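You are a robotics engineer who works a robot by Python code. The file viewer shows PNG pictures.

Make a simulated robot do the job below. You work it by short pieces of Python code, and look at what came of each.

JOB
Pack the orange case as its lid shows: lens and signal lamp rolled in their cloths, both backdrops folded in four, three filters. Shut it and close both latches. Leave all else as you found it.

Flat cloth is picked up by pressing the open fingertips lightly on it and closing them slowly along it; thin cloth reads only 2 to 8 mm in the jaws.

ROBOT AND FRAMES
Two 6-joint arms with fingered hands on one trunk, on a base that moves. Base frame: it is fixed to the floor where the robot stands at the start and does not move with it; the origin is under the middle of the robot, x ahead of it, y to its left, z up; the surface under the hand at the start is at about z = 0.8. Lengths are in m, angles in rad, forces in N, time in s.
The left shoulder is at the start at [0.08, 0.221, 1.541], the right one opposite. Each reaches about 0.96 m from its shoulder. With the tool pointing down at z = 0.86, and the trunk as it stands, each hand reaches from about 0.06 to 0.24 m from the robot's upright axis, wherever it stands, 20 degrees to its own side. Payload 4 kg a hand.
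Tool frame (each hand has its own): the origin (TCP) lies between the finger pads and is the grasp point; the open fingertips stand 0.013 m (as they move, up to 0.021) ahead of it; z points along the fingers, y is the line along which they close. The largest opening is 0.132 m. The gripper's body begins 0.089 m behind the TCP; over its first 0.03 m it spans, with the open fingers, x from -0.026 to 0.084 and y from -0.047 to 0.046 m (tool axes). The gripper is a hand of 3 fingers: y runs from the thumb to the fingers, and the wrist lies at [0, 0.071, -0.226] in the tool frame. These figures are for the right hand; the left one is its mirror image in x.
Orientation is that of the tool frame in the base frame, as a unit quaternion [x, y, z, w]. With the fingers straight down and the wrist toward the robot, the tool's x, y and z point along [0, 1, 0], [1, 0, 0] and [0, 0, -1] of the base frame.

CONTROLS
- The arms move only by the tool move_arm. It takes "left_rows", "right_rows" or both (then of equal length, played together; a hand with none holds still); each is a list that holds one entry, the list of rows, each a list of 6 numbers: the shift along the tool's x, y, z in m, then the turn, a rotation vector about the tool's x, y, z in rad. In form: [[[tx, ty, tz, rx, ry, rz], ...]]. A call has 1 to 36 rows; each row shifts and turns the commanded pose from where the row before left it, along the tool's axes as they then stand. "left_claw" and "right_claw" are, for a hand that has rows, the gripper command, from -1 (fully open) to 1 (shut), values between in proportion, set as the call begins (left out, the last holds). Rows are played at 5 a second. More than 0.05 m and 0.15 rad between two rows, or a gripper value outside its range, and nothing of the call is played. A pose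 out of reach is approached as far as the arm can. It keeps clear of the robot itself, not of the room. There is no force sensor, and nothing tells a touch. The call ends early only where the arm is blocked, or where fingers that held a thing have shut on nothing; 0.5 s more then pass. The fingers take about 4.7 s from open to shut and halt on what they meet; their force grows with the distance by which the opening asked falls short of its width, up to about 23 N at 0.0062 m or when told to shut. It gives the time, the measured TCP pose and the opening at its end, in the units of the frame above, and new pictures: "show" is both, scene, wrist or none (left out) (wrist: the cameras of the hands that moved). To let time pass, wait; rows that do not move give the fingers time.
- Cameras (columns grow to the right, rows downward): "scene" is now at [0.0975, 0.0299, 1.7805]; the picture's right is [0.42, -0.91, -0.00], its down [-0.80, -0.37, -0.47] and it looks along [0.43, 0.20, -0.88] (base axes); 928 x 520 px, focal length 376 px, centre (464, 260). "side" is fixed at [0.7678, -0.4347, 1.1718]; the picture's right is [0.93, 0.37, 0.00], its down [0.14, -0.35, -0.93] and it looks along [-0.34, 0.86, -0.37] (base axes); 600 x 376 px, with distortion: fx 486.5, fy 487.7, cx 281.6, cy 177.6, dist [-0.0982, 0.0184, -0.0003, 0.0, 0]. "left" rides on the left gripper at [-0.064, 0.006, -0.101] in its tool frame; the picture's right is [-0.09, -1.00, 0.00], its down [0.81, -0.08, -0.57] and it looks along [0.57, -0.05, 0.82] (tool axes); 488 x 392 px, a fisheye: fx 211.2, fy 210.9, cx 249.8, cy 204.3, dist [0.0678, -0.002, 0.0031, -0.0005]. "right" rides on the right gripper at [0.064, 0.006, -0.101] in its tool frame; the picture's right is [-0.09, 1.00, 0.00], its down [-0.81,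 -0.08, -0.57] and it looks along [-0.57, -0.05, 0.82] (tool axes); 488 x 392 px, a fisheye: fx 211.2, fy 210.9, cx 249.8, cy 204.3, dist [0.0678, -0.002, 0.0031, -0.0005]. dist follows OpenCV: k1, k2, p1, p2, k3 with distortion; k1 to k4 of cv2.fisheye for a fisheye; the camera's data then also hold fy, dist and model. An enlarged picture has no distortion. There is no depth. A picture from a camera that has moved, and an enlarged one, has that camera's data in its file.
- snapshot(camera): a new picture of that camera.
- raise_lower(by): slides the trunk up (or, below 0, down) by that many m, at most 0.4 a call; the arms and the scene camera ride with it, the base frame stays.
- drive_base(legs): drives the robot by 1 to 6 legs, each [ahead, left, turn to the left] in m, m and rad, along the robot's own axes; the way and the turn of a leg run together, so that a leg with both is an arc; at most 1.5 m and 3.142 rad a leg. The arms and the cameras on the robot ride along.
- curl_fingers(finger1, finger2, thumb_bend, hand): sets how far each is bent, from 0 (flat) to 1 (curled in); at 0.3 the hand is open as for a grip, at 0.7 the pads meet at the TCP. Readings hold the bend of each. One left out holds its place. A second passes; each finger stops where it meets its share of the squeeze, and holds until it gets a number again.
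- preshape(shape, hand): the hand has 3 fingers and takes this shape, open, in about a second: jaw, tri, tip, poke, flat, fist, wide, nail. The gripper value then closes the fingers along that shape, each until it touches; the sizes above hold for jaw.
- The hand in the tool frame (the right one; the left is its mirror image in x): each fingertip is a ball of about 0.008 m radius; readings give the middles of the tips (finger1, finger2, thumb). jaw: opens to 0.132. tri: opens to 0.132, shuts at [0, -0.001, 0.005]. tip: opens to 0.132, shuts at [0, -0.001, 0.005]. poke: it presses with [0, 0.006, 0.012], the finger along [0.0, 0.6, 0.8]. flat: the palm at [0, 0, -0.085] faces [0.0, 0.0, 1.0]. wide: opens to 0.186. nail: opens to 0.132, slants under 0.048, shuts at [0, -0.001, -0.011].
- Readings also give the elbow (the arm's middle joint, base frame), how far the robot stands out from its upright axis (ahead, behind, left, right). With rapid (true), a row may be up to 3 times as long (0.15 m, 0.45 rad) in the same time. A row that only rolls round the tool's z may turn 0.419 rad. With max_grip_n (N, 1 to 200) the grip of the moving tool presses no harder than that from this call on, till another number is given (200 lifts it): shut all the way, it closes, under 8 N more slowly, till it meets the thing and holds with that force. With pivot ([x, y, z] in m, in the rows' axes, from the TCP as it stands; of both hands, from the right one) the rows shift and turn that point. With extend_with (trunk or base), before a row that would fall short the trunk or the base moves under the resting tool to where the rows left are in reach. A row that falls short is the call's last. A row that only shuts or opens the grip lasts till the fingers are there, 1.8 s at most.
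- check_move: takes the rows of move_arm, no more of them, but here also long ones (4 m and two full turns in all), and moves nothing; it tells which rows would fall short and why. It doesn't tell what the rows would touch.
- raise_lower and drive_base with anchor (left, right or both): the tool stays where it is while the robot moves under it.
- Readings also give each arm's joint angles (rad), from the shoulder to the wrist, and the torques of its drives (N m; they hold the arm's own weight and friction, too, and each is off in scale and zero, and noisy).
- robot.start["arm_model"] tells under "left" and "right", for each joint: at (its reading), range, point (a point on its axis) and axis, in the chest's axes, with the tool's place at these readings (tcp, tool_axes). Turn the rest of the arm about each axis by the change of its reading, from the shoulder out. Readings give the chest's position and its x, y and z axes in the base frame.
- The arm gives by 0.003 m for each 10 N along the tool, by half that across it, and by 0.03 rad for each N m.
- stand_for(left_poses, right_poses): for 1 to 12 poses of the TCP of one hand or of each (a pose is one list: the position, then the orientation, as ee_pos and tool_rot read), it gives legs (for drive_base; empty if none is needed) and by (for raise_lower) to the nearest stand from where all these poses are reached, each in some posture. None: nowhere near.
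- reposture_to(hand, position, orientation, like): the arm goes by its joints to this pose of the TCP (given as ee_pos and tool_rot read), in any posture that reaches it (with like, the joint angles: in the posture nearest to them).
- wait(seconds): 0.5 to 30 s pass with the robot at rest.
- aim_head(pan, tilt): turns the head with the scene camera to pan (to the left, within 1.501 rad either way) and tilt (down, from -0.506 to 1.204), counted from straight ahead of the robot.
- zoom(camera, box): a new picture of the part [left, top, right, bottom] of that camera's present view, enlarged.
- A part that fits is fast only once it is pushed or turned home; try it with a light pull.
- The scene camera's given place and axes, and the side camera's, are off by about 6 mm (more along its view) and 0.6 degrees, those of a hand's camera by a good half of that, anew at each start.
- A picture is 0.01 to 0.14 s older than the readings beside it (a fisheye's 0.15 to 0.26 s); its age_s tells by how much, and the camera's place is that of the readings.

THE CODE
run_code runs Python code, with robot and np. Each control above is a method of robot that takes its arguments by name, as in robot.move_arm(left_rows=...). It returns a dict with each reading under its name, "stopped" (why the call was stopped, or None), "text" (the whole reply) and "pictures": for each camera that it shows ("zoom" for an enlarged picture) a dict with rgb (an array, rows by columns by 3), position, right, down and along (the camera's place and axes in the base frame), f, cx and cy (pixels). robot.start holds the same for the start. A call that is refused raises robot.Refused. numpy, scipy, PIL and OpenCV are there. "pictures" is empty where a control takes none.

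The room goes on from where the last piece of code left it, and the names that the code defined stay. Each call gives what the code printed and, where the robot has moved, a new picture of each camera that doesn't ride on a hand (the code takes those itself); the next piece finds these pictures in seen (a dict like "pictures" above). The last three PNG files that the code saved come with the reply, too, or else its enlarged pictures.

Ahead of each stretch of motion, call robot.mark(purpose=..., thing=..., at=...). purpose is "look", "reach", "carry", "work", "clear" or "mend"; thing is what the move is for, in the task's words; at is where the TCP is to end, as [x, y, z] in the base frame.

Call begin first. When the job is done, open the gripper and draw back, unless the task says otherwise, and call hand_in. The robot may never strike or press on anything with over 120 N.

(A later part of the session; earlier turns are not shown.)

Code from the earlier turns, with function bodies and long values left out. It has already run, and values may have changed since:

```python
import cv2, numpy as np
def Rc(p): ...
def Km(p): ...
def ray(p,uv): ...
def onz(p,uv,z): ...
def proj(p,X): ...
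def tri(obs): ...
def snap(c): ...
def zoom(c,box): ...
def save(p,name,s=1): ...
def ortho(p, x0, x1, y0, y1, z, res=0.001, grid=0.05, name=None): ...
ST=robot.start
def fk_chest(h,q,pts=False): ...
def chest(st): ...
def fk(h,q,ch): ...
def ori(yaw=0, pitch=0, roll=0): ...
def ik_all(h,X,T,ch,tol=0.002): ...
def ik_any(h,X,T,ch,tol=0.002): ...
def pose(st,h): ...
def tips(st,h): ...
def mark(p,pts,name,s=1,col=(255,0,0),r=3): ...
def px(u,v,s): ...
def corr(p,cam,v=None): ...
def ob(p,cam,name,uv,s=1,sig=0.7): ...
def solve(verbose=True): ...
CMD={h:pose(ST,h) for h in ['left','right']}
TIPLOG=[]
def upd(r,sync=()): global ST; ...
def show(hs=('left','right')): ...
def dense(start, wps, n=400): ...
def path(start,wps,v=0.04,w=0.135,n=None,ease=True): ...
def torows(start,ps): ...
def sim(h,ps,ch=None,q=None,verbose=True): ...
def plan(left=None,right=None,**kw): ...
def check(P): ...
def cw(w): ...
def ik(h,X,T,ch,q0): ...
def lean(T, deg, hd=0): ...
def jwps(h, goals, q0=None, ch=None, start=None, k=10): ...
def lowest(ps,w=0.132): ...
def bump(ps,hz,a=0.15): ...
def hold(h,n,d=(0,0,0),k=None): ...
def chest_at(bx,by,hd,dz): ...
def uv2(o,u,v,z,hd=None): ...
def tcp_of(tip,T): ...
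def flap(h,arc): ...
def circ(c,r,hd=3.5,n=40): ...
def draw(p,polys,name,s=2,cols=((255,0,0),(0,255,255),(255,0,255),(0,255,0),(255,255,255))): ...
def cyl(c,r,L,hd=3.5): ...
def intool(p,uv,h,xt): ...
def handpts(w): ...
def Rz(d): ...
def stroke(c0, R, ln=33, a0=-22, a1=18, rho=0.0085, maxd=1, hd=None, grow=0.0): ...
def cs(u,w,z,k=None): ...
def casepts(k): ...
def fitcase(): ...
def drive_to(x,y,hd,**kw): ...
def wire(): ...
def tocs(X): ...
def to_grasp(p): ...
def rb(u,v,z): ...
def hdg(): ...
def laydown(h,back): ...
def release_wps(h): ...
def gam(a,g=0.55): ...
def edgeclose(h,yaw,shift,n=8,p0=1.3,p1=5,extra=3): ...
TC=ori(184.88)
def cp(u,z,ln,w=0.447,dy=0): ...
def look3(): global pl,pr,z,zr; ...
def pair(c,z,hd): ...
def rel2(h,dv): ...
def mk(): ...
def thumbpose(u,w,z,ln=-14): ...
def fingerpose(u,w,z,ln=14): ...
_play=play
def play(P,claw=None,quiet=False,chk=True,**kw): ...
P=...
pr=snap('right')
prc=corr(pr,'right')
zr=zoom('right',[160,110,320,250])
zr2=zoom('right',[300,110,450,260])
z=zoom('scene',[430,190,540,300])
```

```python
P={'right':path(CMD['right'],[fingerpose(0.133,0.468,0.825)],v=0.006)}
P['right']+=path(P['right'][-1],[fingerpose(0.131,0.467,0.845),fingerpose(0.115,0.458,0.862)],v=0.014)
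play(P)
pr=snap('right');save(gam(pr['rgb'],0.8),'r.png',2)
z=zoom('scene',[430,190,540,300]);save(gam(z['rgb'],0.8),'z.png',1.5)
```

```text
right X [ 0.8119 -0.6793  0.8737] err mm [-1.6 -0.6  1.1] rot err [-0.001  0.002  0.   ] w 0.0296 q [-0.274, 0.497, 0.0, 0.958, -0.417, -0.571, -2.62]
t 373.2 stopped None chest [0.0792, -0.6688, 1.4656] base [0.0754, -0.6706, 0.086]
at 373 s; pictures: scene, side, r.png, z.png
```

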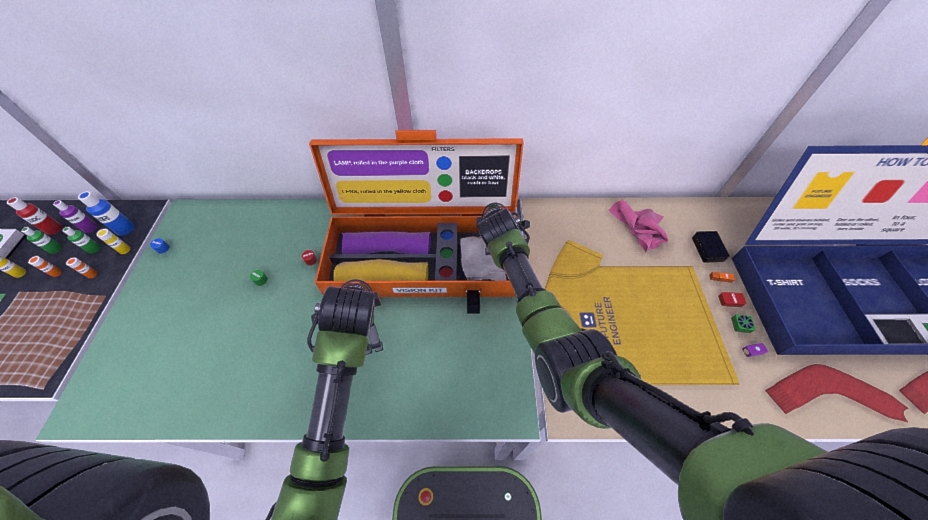

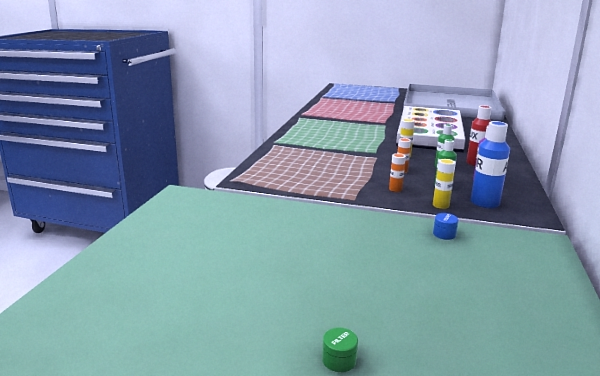

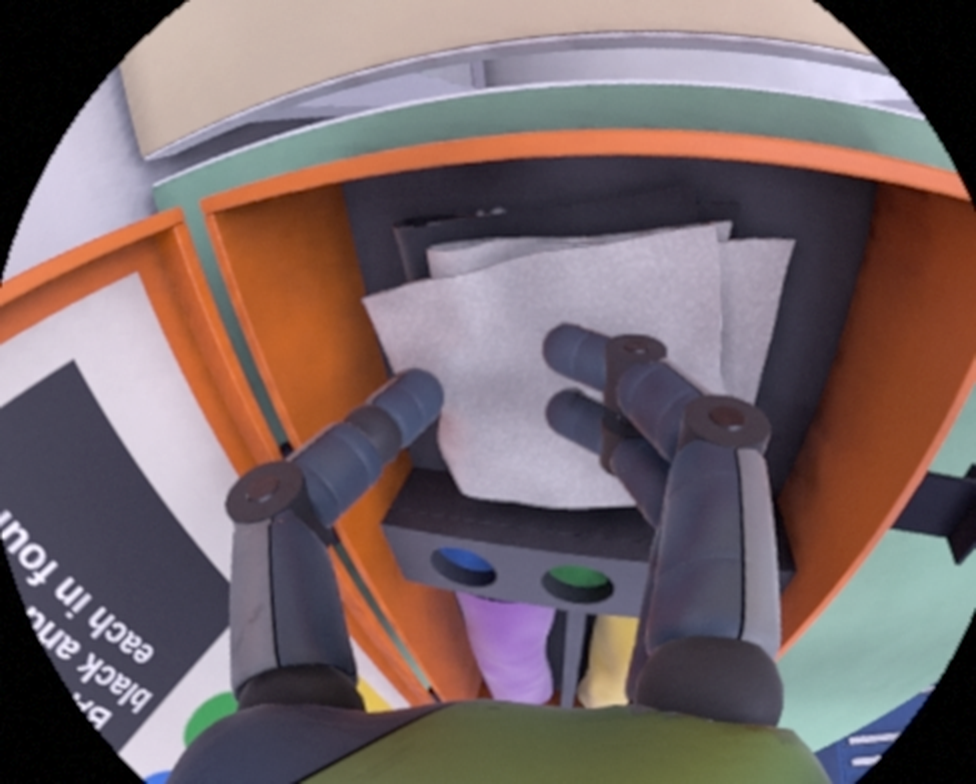

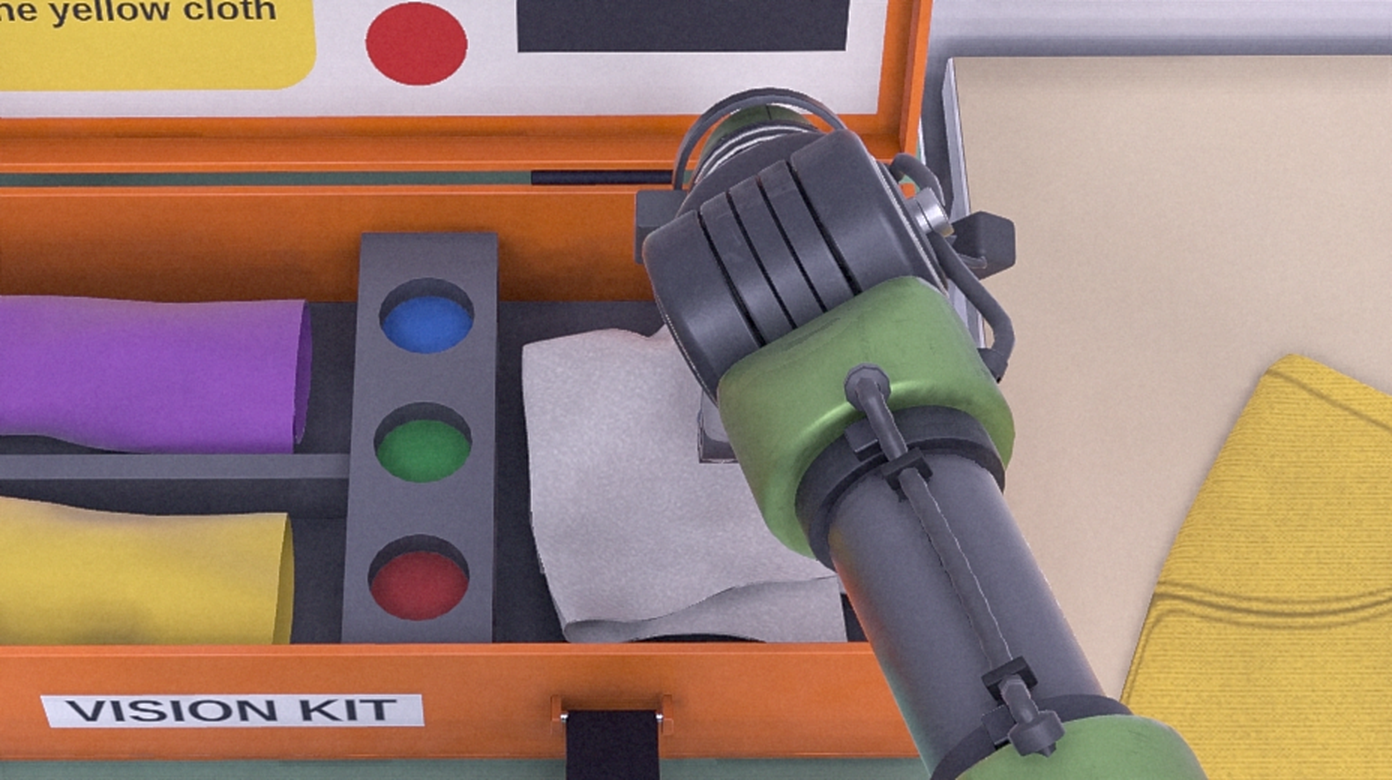

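```python
prc=corr(pr,'right');zc=corr(z,'scene')
for nm,uv,h in [('inner',(795,240),0.815),('inner2',(770,330),0.815),('inner3',(756,400),0.815),('bottom',(731,222),0.822),('outer',(714,226),0.826),('ofold',(362,298),0.84),('ifold',(427,251),0.826)]:
    print(nm,tocs(onz(prc,px(*uv,2),h)).round(3))
for uv in [(570,641),(640,637),(700,633),(760,639),(568,622),(670,612),(750,583),(835,577)]:
    print(uv,tocs(onz(zc,px(*uv,1.5),0.815)).round(3),tocs(onz(zc,px(*uv,1.5),0.827)).round(3))
# fingertip positions at wide openings from the log
for e in TIPLOG:
    if e[0]=='right' and e[1]=='jaw' and 0.08<e[2]<0.125: print(e[2],e[3].round(4).tolist(),e[4]);break
```

```text
inner [0.033 0.495 0.815]
inner2 [0.036 0.459 0.815]
inner3 [0.034 0.425 0.815]
bottom [0.06  0.501 0.822]
outer [0.067 0.5   0.826]
ofold [0.193 0.478 0.84 ]
ifold [0.169 0.491 0.826]
(570, 641) [0.043 0.389 0.815] [0.036 0.389 0.827]
(640, 637) [0.044 0.416 0.815] [0.037 0.415 0.827]
(700, 633) [0.046 0.439 0.815] [0.039 0.438 0.827]
(760, 639) [0.043 0.462 0.815] [0.036 0.461 0.827]
(568, 622) [0.051 0.388 0.815] [0.044 0.388 0.827]
(670, 612) [0.056 0.428 0.815] [0.048 0.427 0.827]
(750, 583) [0.069 0.46  0.815] [0.061 0.459 0.827]
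(835, 577) [0.072 0.493 0.815] [0.064 0.492 0.827]
at 373 s; pictures: none, as the robot has not moved
```

```python
def fp2(u,w,z,wd,ln=9):
    T=lean(TC,ln,4.88);return (cs(u,w,z)-T@np.array([0,wd/2+0.008,0.005]),T)
n=18
wps=[fp2(0.032,0.46,0.862,0.132),fp2(0.027,0.46,0.848,0.132)]
P=plan(right=wps,n=n)
robot.mark(purpose='mend',thing='white backdrop',at=fp2(0.026,0.46,0.8175,0.132)[0].tolist())
play(P,claw=-1)
print([tocs(t).round(4) for t in tips(ST,'right')],ST['right_joint torques'])
pr=snap('right');save(gam(pr['rgb'],0.8),'r.png',2)
pl=snap('left');zl=zoom('left',[240,230,390,350]);save(gam(zl['rgb'],0.8),'zl.png',1.6)
```

```text
right X [ 0.7749 -0.6849  0.8655] err mm [-1.8 -1.   1. ] rot err [-0.002 -0.    -0.   ] w 0.132 q [-0.281, 0.426, 0.0, 1.077, -0.335, -0.693, -2.695]
t 377.2 stopped None chest [0.0792, -0.6689, 1.4656] base [0.0754, -0.6706, 0.086]
[array([0.0241, 0.4726, 0.8498]), array([0.0249, 0.4482, 0.8493]), array([0.1724, 0.4613, 0.8733])] [-0.76, 16.25, 0.37, 6.65, -0.42, 0.47, -0.1]
at 377 s; pictures: scene, side, r.png, zl.png
```

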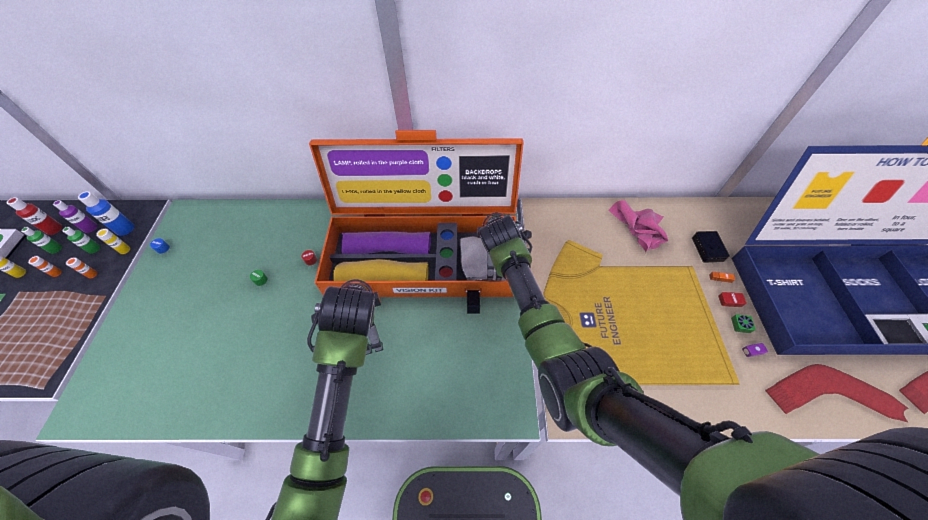

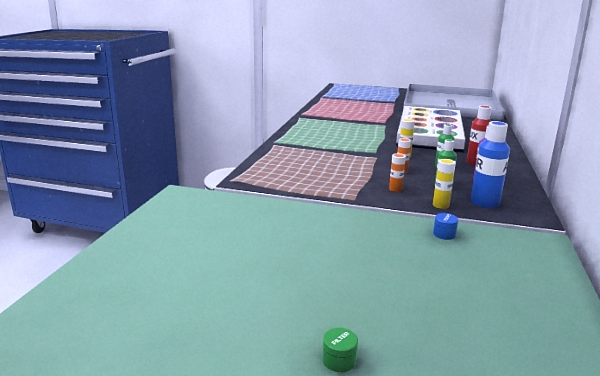

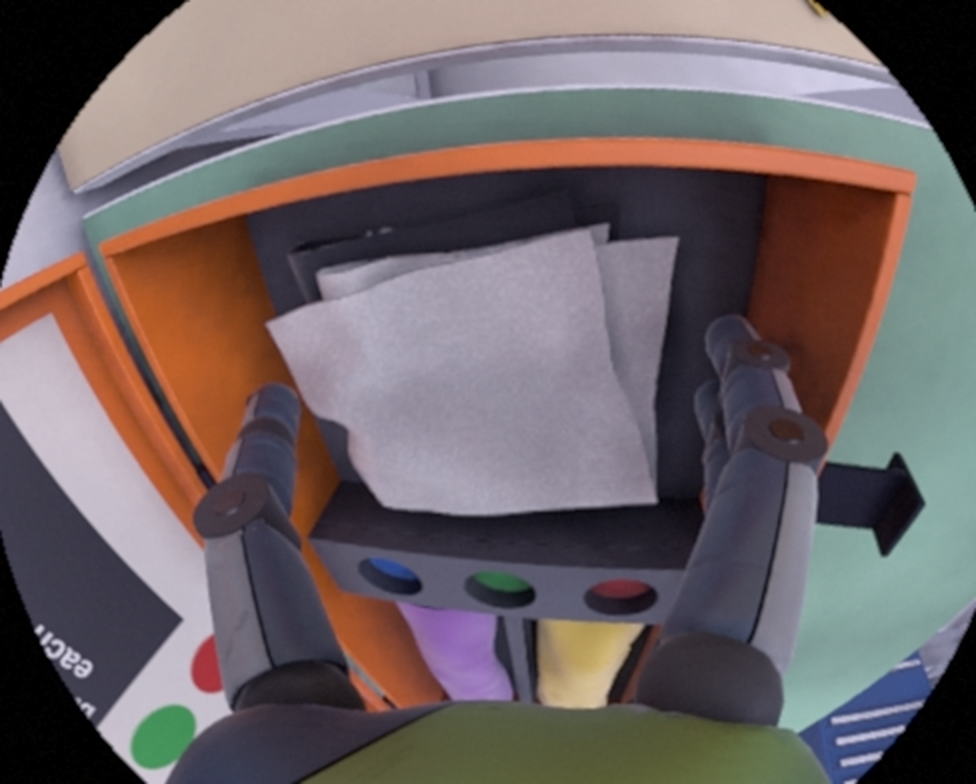

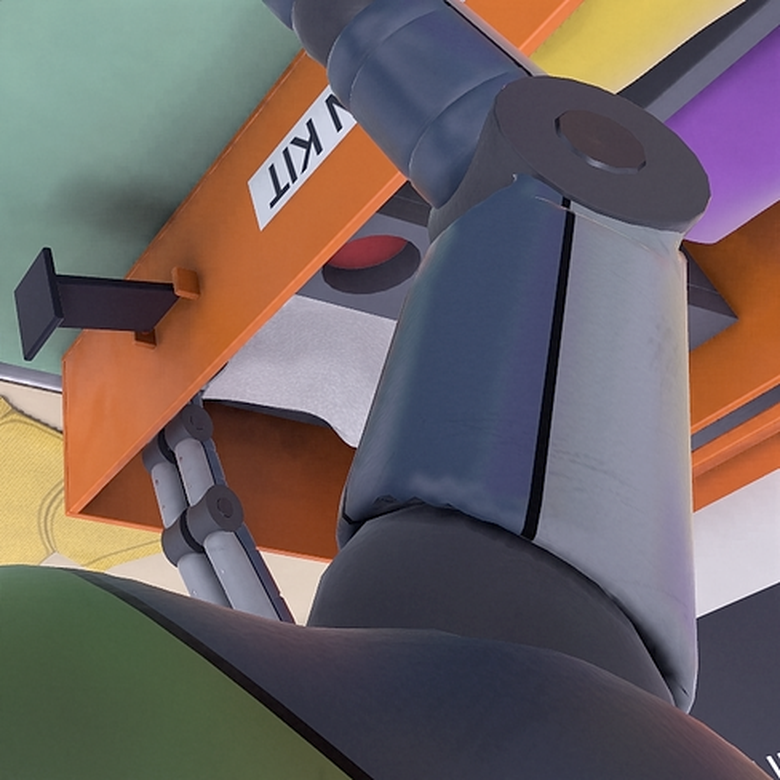

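```python
play(plan(right=[fp2(0.028,0.46,0.8178,0.132)],v=0.009))
tp=[tocs(t).round(4) for t in tips(ST,'right')];print(tp,ST['right_joint torques'])
pr=snap('right');save(gam(pr['rgb'],0.8),'r0.png',2)
X,T=CMD['right']
play({'right':hold('right',8,(0,0,-0.0035),7)},claw=cw(0.092),max_grip_n=5)
print([tocs(t).round(4) for t in tips(ST,'right')],ST['right_joint torques'])
pr=snap('right');save(gam(pr['rgb'],0.8),'r.png',2)
```

```text
right X [ 0.7753 -0.6845  0.8355] err mm [-2.4 -0.6  1.2] rot err [-0.002 -0.    -0.   ] w 0.132 q [-0.281, 0.454, 0.0, 0.944, -0.384, -0.593, -2.632]
t 378.6 stopped None chest [0.0794, -0.6688, 1.4656] base [0.0754, -0.6706, 0.086]
[array([0.0246, 0.4723, 0.8198]), array([0.0253, 0.4479, 0.8193]), array([0.1728, 0.4609, 0.8433])] [-0.39, 16.48, 0.53, 6.05, -0.38, 0.56, -0.12]
right X [ 0.7751 -0.6844  0.8326] err mm [-2.6 -0.5  1.8] rot err [-0.001 -0.002 -0.   ] w 0.0848 q [-0.281, 0.457, 0.0, 0.927, -0.391, -0.581, -2.623]
t 380.8 stopped None chest [0.0787, -0.6688, 1.4657] base [0.0754, -0.6706, 0.086]
[array([0.0493, 0.4724, 0.8186]), array([0.0482, 0.4476, 0.8187]), array([0.1472, 0.4602, 0.8371])] [0.67, 16.14, 0.43, 4.9, -0.34, 0.31, -0.28]
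at 381 s; pictures: scene, side, r0.png, r.png
```

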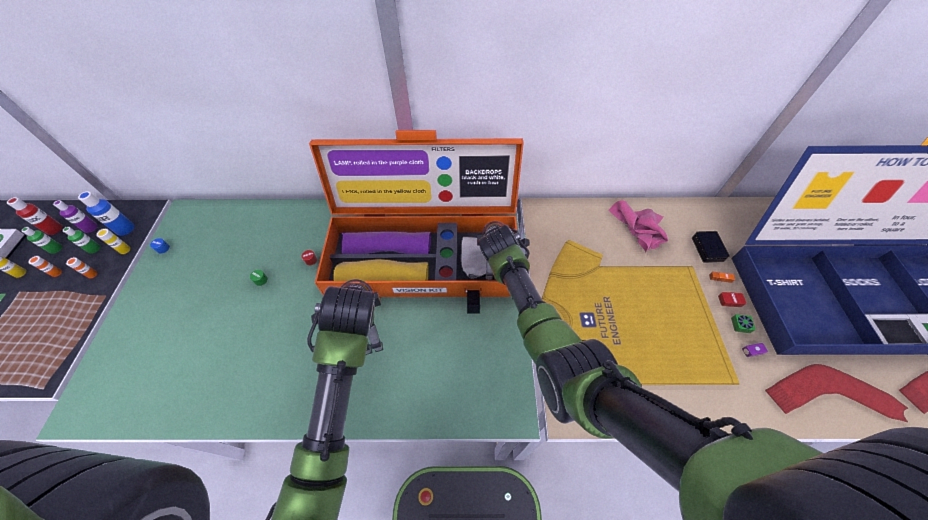

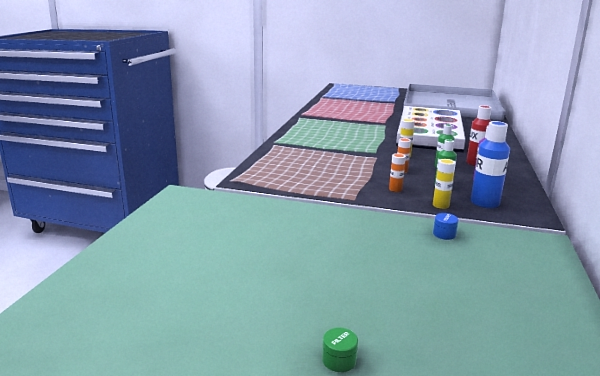

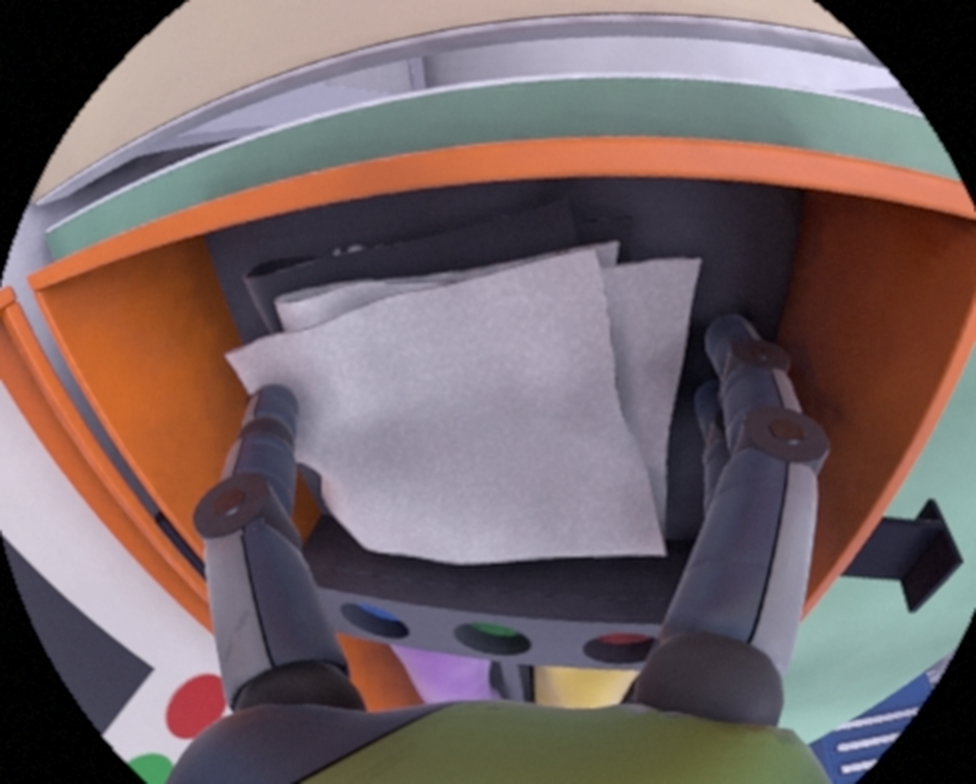

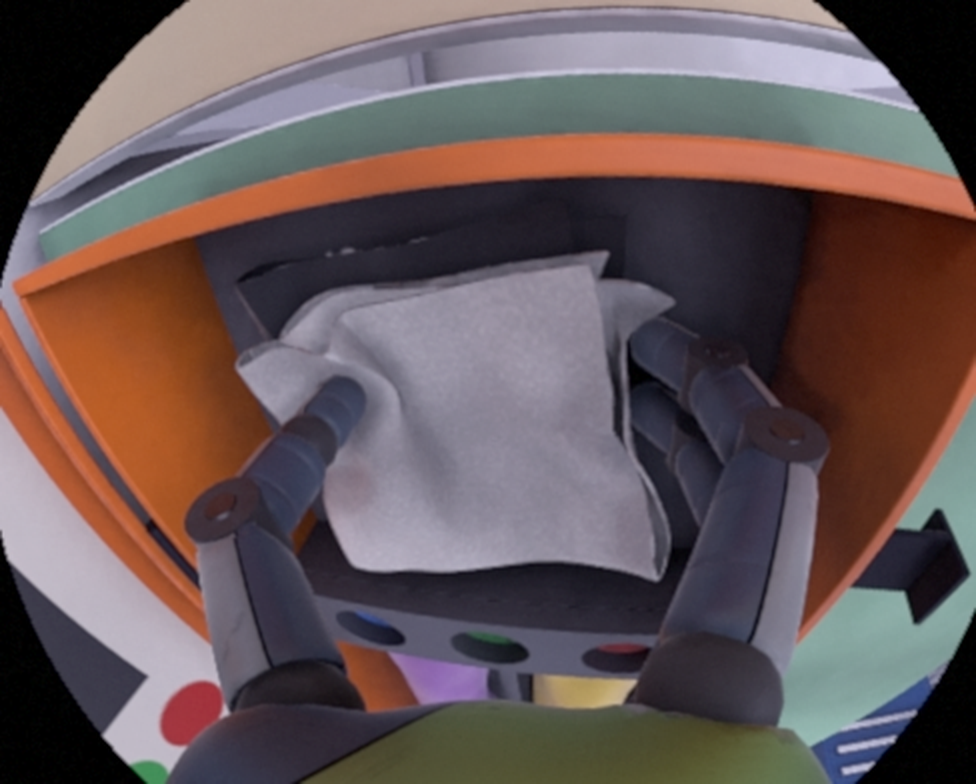

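```python
zr=zoom('right',[105,100,245,240]);save(gam(zr['rgb'],0.7),'zr.png',2)
zr2=zoom('right',[240,105,380,300]);save(gam(zr2['rgb'],0.7),'zr2.png',2)
z=zoom('scene',[430,190,540,300]);save(gam(z['rgb'],0.8),'z.png',1.5)
```

```text
at 381 s; pictures: zr.png, zr2.png, z.png
```

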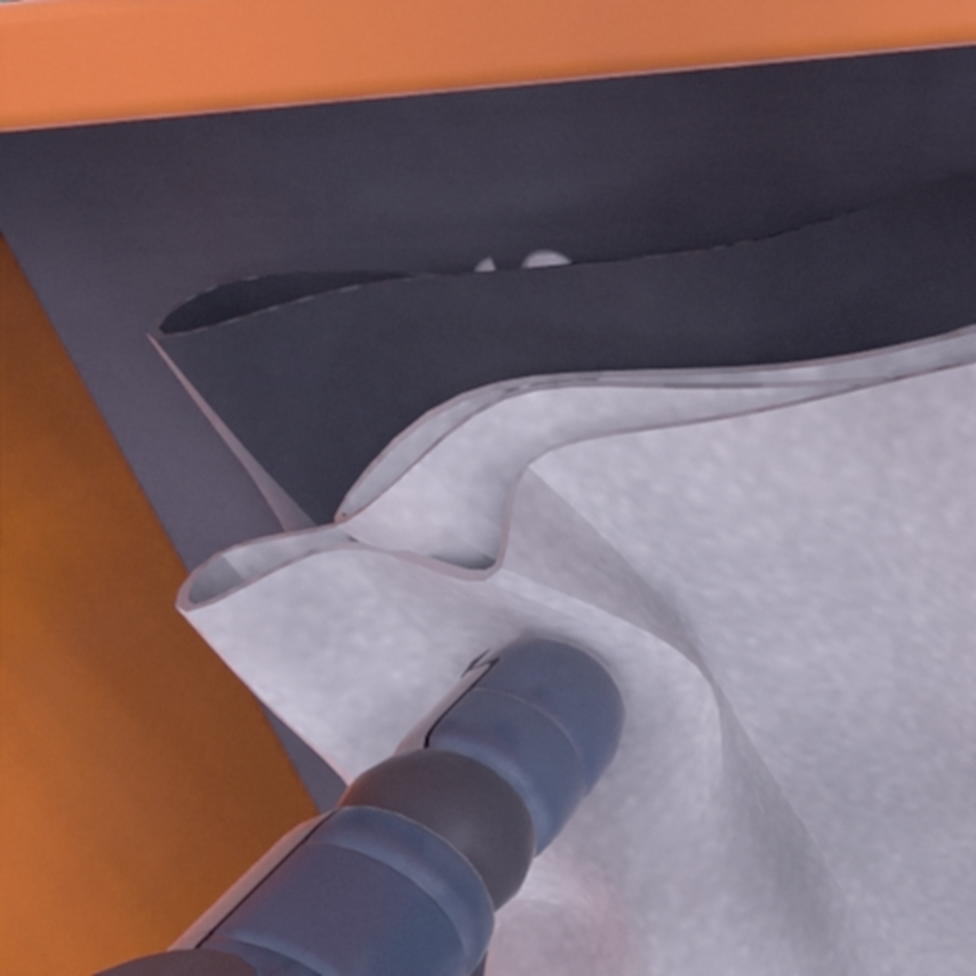

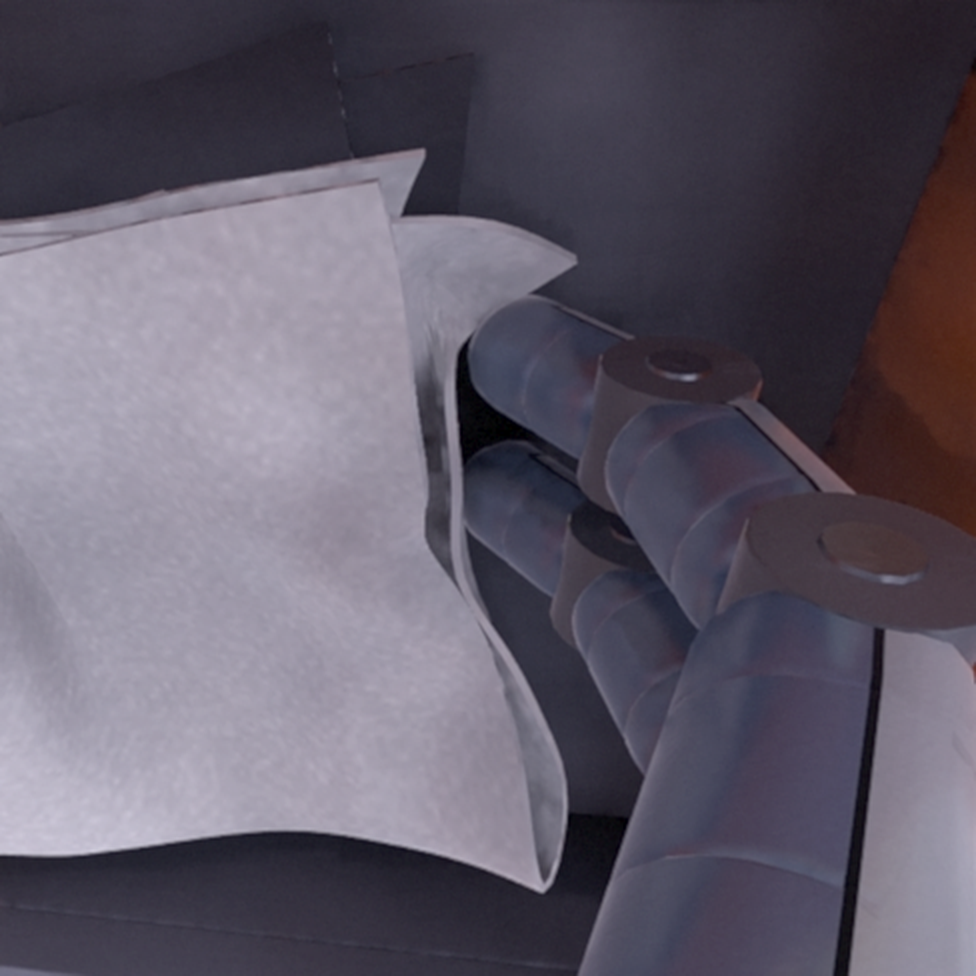

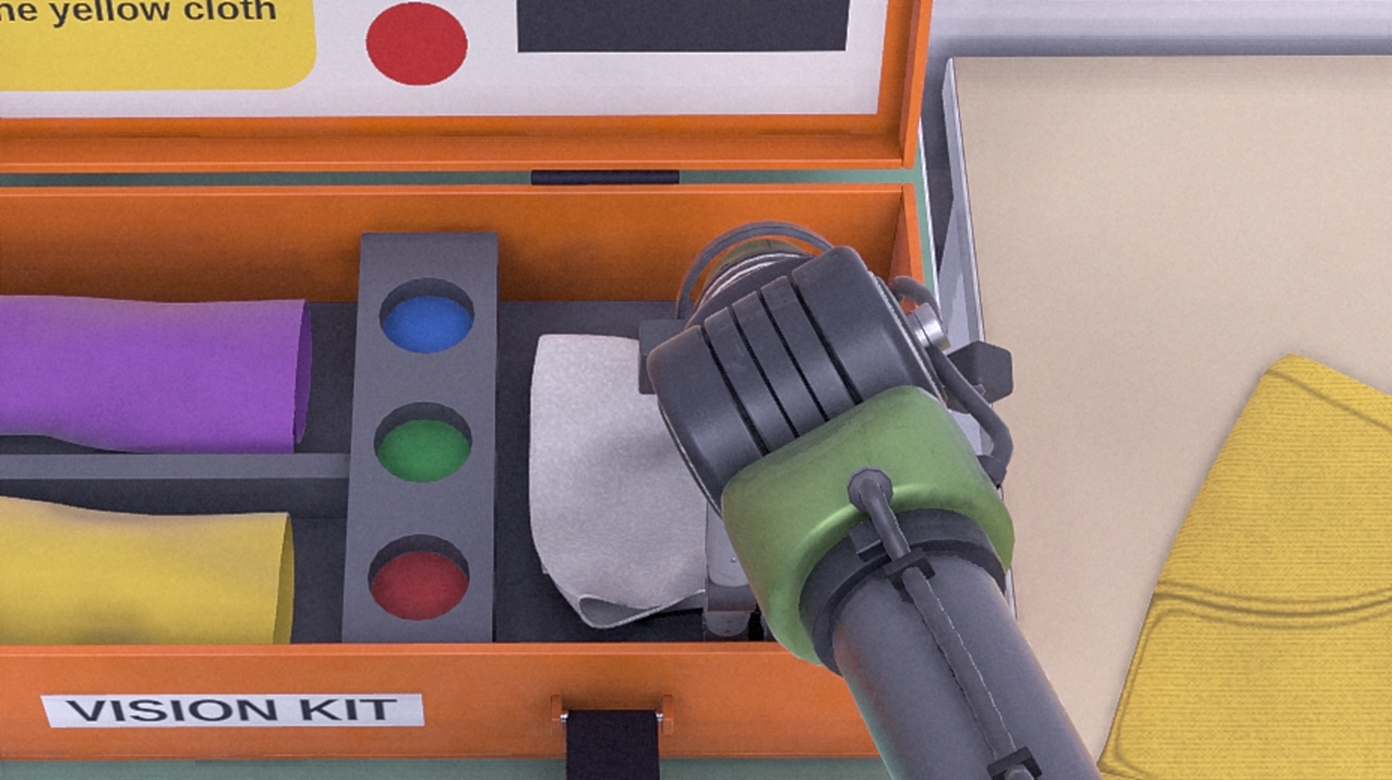

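```python
X,T=CMD['right'];Uc=cs(1,0,0)-cs(0,0,0)
P=plan(right=[(X+Uc*0.004+[0,0,0.012],T),(X+Uc*0.004+[0,0,0.03],T),(X-Uc*0.008+[0,0,0.06],T),(X-Uc*0.02+[0,0,0.085],T)],v=0.012)
robot.mark(purpose='clear',thing='white backdrop',at=P['right'][-1][0].tolist())
play(P)
pr=snap('right');save(gam(pr['rgb'],0.8),'r.png',2)
zr=zoom('right',[110,70,340,270]);save(gam(zr['rgb'],0.8),'zr.png',2)
z=zoom('scene',[430,190,540,300]);save(gam(z['rgb'],0.8),'z.png',1.5)
```

```text
right X [ 0.7556 -0.6861  0.9169] err mm [-2.1 -0.5  1.1] rot err [-0.001 -0.002 -0.   ] w 0.0932 q [-0.291, 0.353, 0.0, 1.335, -0.288, -0.873, -2.761]
t 383.0 stopped None chest [0.0788, -0.6689, 1.4656] base [0.0754, -0.6706, 0.086]
at 383 s; pictures: scene, side, r.png, zr.png, z.png
```

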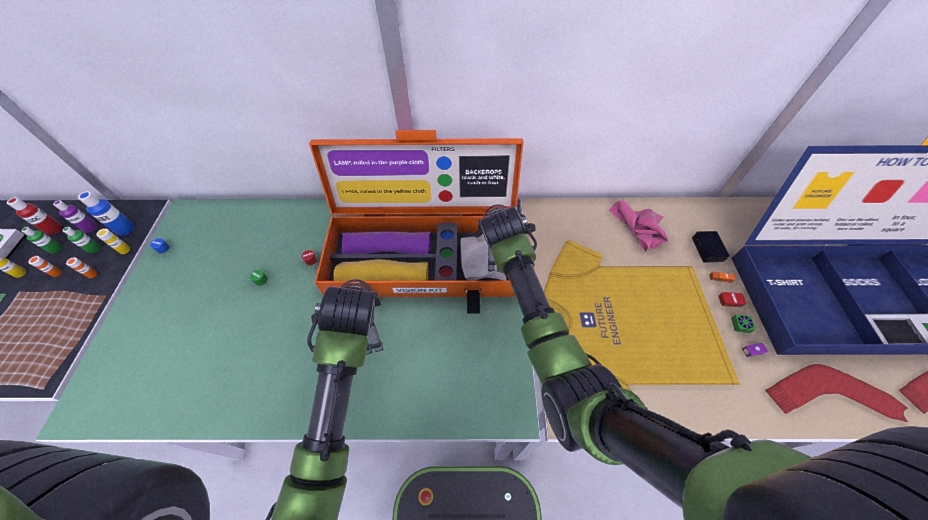

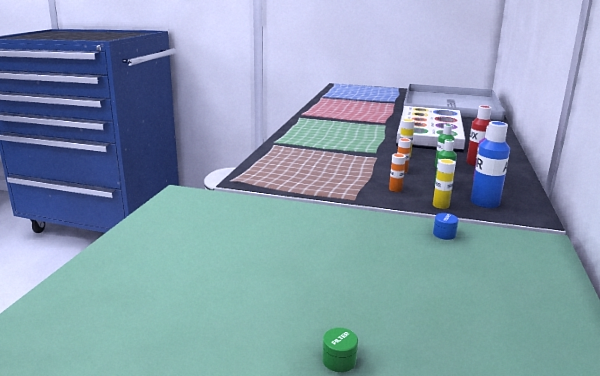

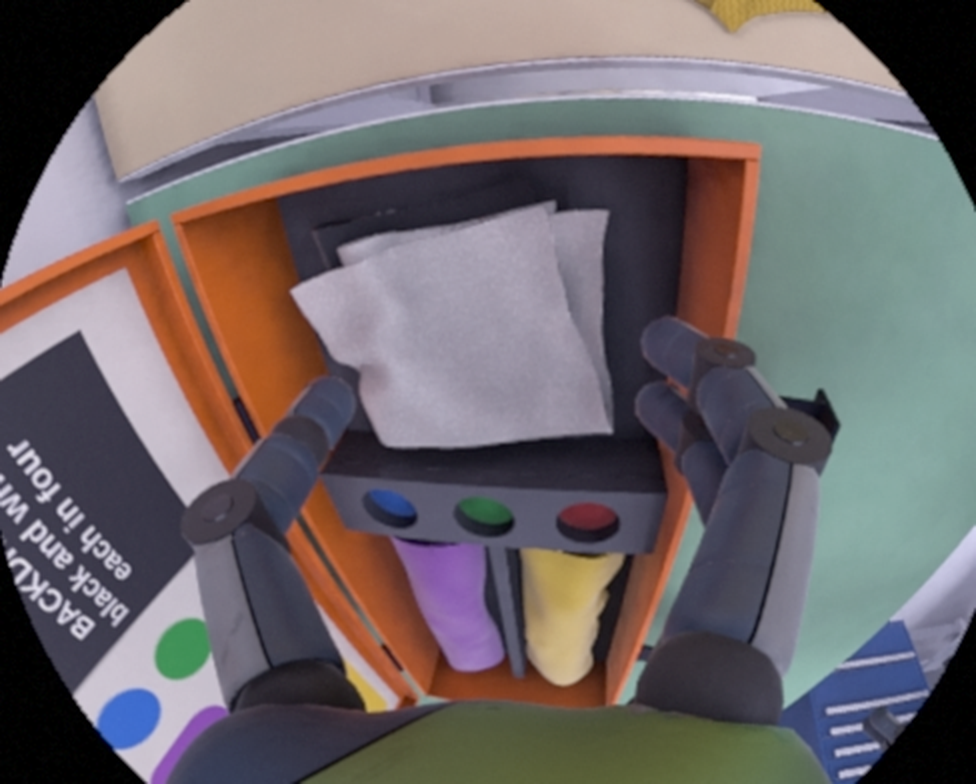

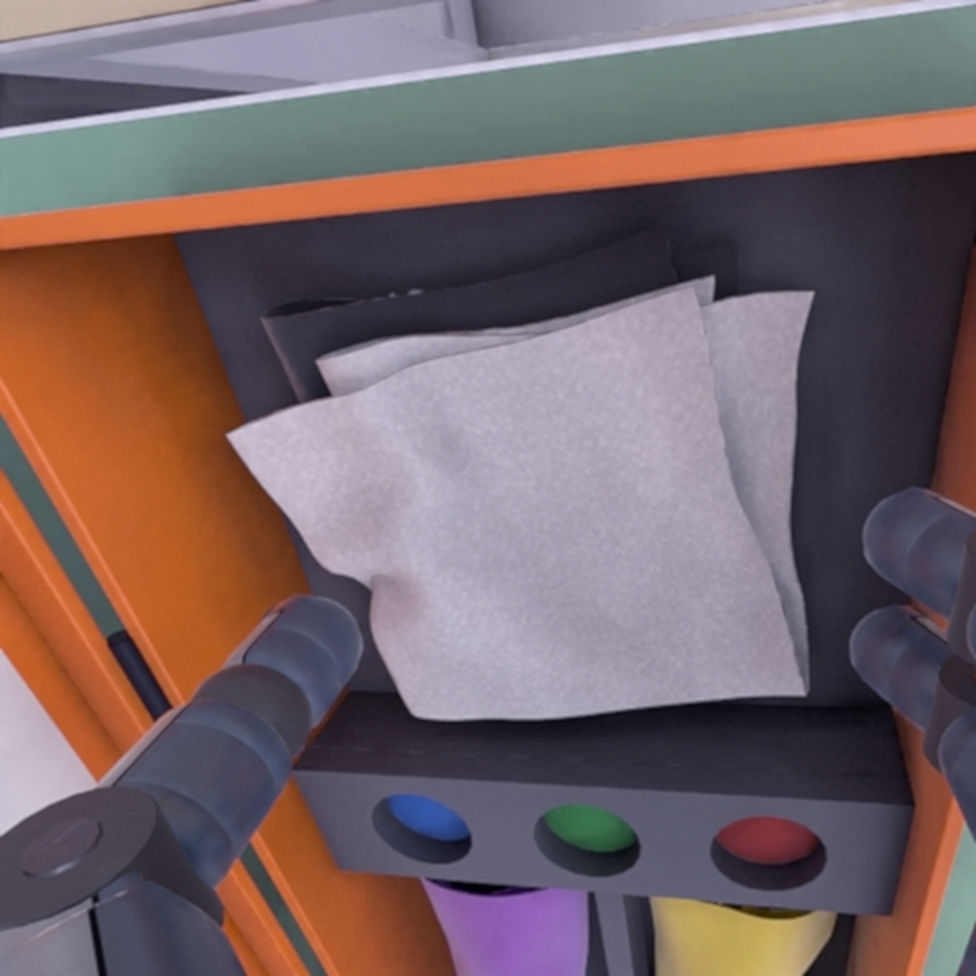

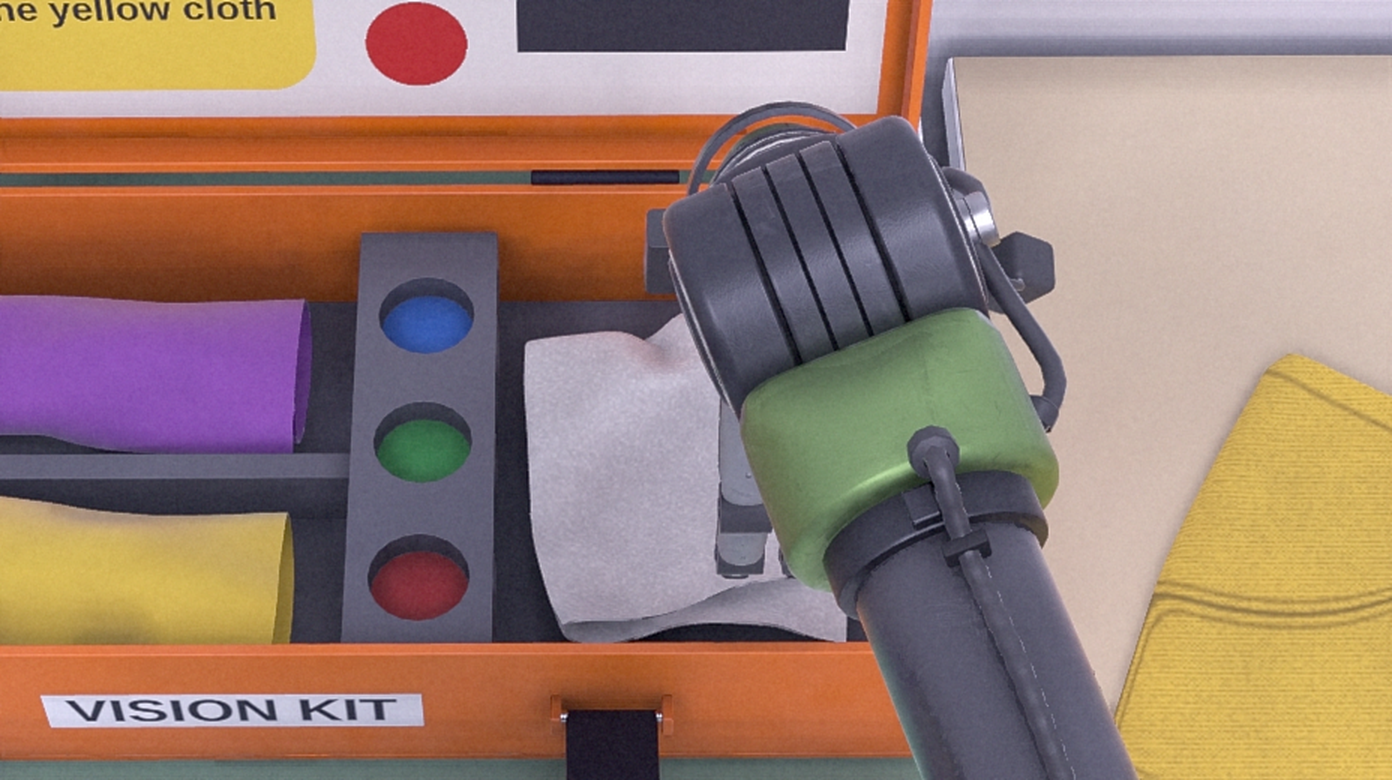

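```python
zc=corr(z,'scene');zrc=corr(zr,'right')
def on_curve(pa,uv,pb,curve):
    # 3D point on ray (pa,uv) whose projection in pb falls on the polyline
    C=np.vstack([np.linspace(a,b,40) for a,b in zip(curve[:-1],curve[1:])]);best=None
    for h in np.arange(0.805,0.86,0.0005):
        X=onz(pa,uv,h);d=np.linalg.norm(C-proj(pb,X[None])[0],axis=1).min()
        if best is None or d<best[0]: best=(d,X)
    return tocs(best[1]).round(4),round(best[0],1)
inner=[px(*a,2) for a in [(813,291),(798,350),(796,450),(792,530),(800,600),(808,694)]]
outer=[px(*a,2) for a in [(694,289),(712,370),(722,450),(745,520),(775,590),(804,694)]]
for uv in [(610,641),(660,628),(720,624),(780,630),(830,640)]: print('inner',on_curve(zc,px(*uv,1.5),zrc,np.array(inner)))
for uv in [(600,620),(670,612),(720,590),(760,580)]: print('outer',on_curve(zc,px(*uv,1.5),zrc,np.array(outer)))
print(tocs(tri([(zc,px(563,625,1.5)),(zrc,px(806,695,2))])[0]),tocs(tri([(zc,px(846,641,1.5)),(zrc,px(813,291,2))])[0]))
```

```text
inner (array([0.0352, 0.404 , 0.8275]), np.float64(0.3))
inner (array([0.0379, 0.423 , 0.8325]), np.float64(0.1))
inner (array([0.0402, 0.4461, 0.8315]), np.float64(0.2))
inner (array([0.0404, 0.4693, 0.8265]), np.float64(0.1))
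inner (array([0.0394, 0.489 , 0.8205]), np.float64(0.4))
outer (array([0.0382, 0.4001, 0.838 ]), np.float64(0.1))
outer (array([0.0487, 0.4273, 0.8265]), np.float64(0.1))
outer (array([0.0548, 0.4465, 0.8325]), np.float64(0.2))
outer (array([0.0596, 0.4622, 0.832 ]), np.float64(0.2))
[0.034  0.3863 0.8408] [0.0382 0.4959 0.821 ]
at 383 s; pictures: none, as the robot has not moved
```

```python
WG=0.437
def fq(u,z,wd,ln): return fp2(u+0.002,WG,z-0.0012,wd,ln)
P=plan(right=[fq(0.028,0.87,0.11,11),fq(0.027,0.845,0.11,12),fq(0.027,0.8215,0.11,12)],v=0.012)
robot.mark(purpose='mend',thing='white backdrop',at=fq(0.062,0.835,0,16)[0].tolist())
play(P,claw=cw(0.11),max_grip_n=15)
print([tocs(t).round(4) for t in tips(ST,'right')])
pr=snap('right');save(gam(pr['rgb'],0.8),'r0.png',2)
n=9
P={'right':[fq(np.interp(i,[0,n],[0.027,0.05]),np.interp(i,[0,5,n],[0.8215,0.8215,0.827]),0.11-0.05*i/n,12+4*i/n) for i in range(1,n+1)]}
play(P,claw=cw(0.06))
print([tocs(t).round(4) for t in tips(ST,'right')])
pr=snap('right');save(gam(pr['rgb'],0.8),'r.png',2)
zr2=zoom('right',[190,105,380,300]);save(gam(zr2['rgb'],0.7),'zr2.png',2)
```

```text
right X [ 0.7633 -0.6622  0.8397] err mm [-1.7 -0.3  1.4] rot err [0.002 0.003 0.   ] w 0.112 q [-0.333, 0.408, 0.0, 1.011, -0.476, -0.592, -2.525]
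t 385.1 stopped None chest [0.0792, -0.6688, 1.4656] base [0.0754, -0.6706, 0.086]
[array([0.0277, 0.4491, 0.8208]), array([0.0278, 0.4248, 0.8209]), array([0.1515, 0.4368, 0.848 ])]
right X [ 0.7604 -0.6626  0.8423] err mm [-2.2 -0.5  1.2] rot err [0.001 0.005 0.001] w 0.06 q [-0.344, 0.36, 0.0, 1.066, -0.562, -0.552, -2.45]
t 387.5 stopped None chest [0.079, -0.6688, 1.4656] base [0.0754, -0.6706, 0.086]
[array([0.049 , 0.4493, 0.8265]), array([0.0493, 0.4253, 0.8266]), array([0.1232, 0.4373, 0.8483])]
at 387 s; pictures: scene, side, r0.png, r.png, zr2.png
```

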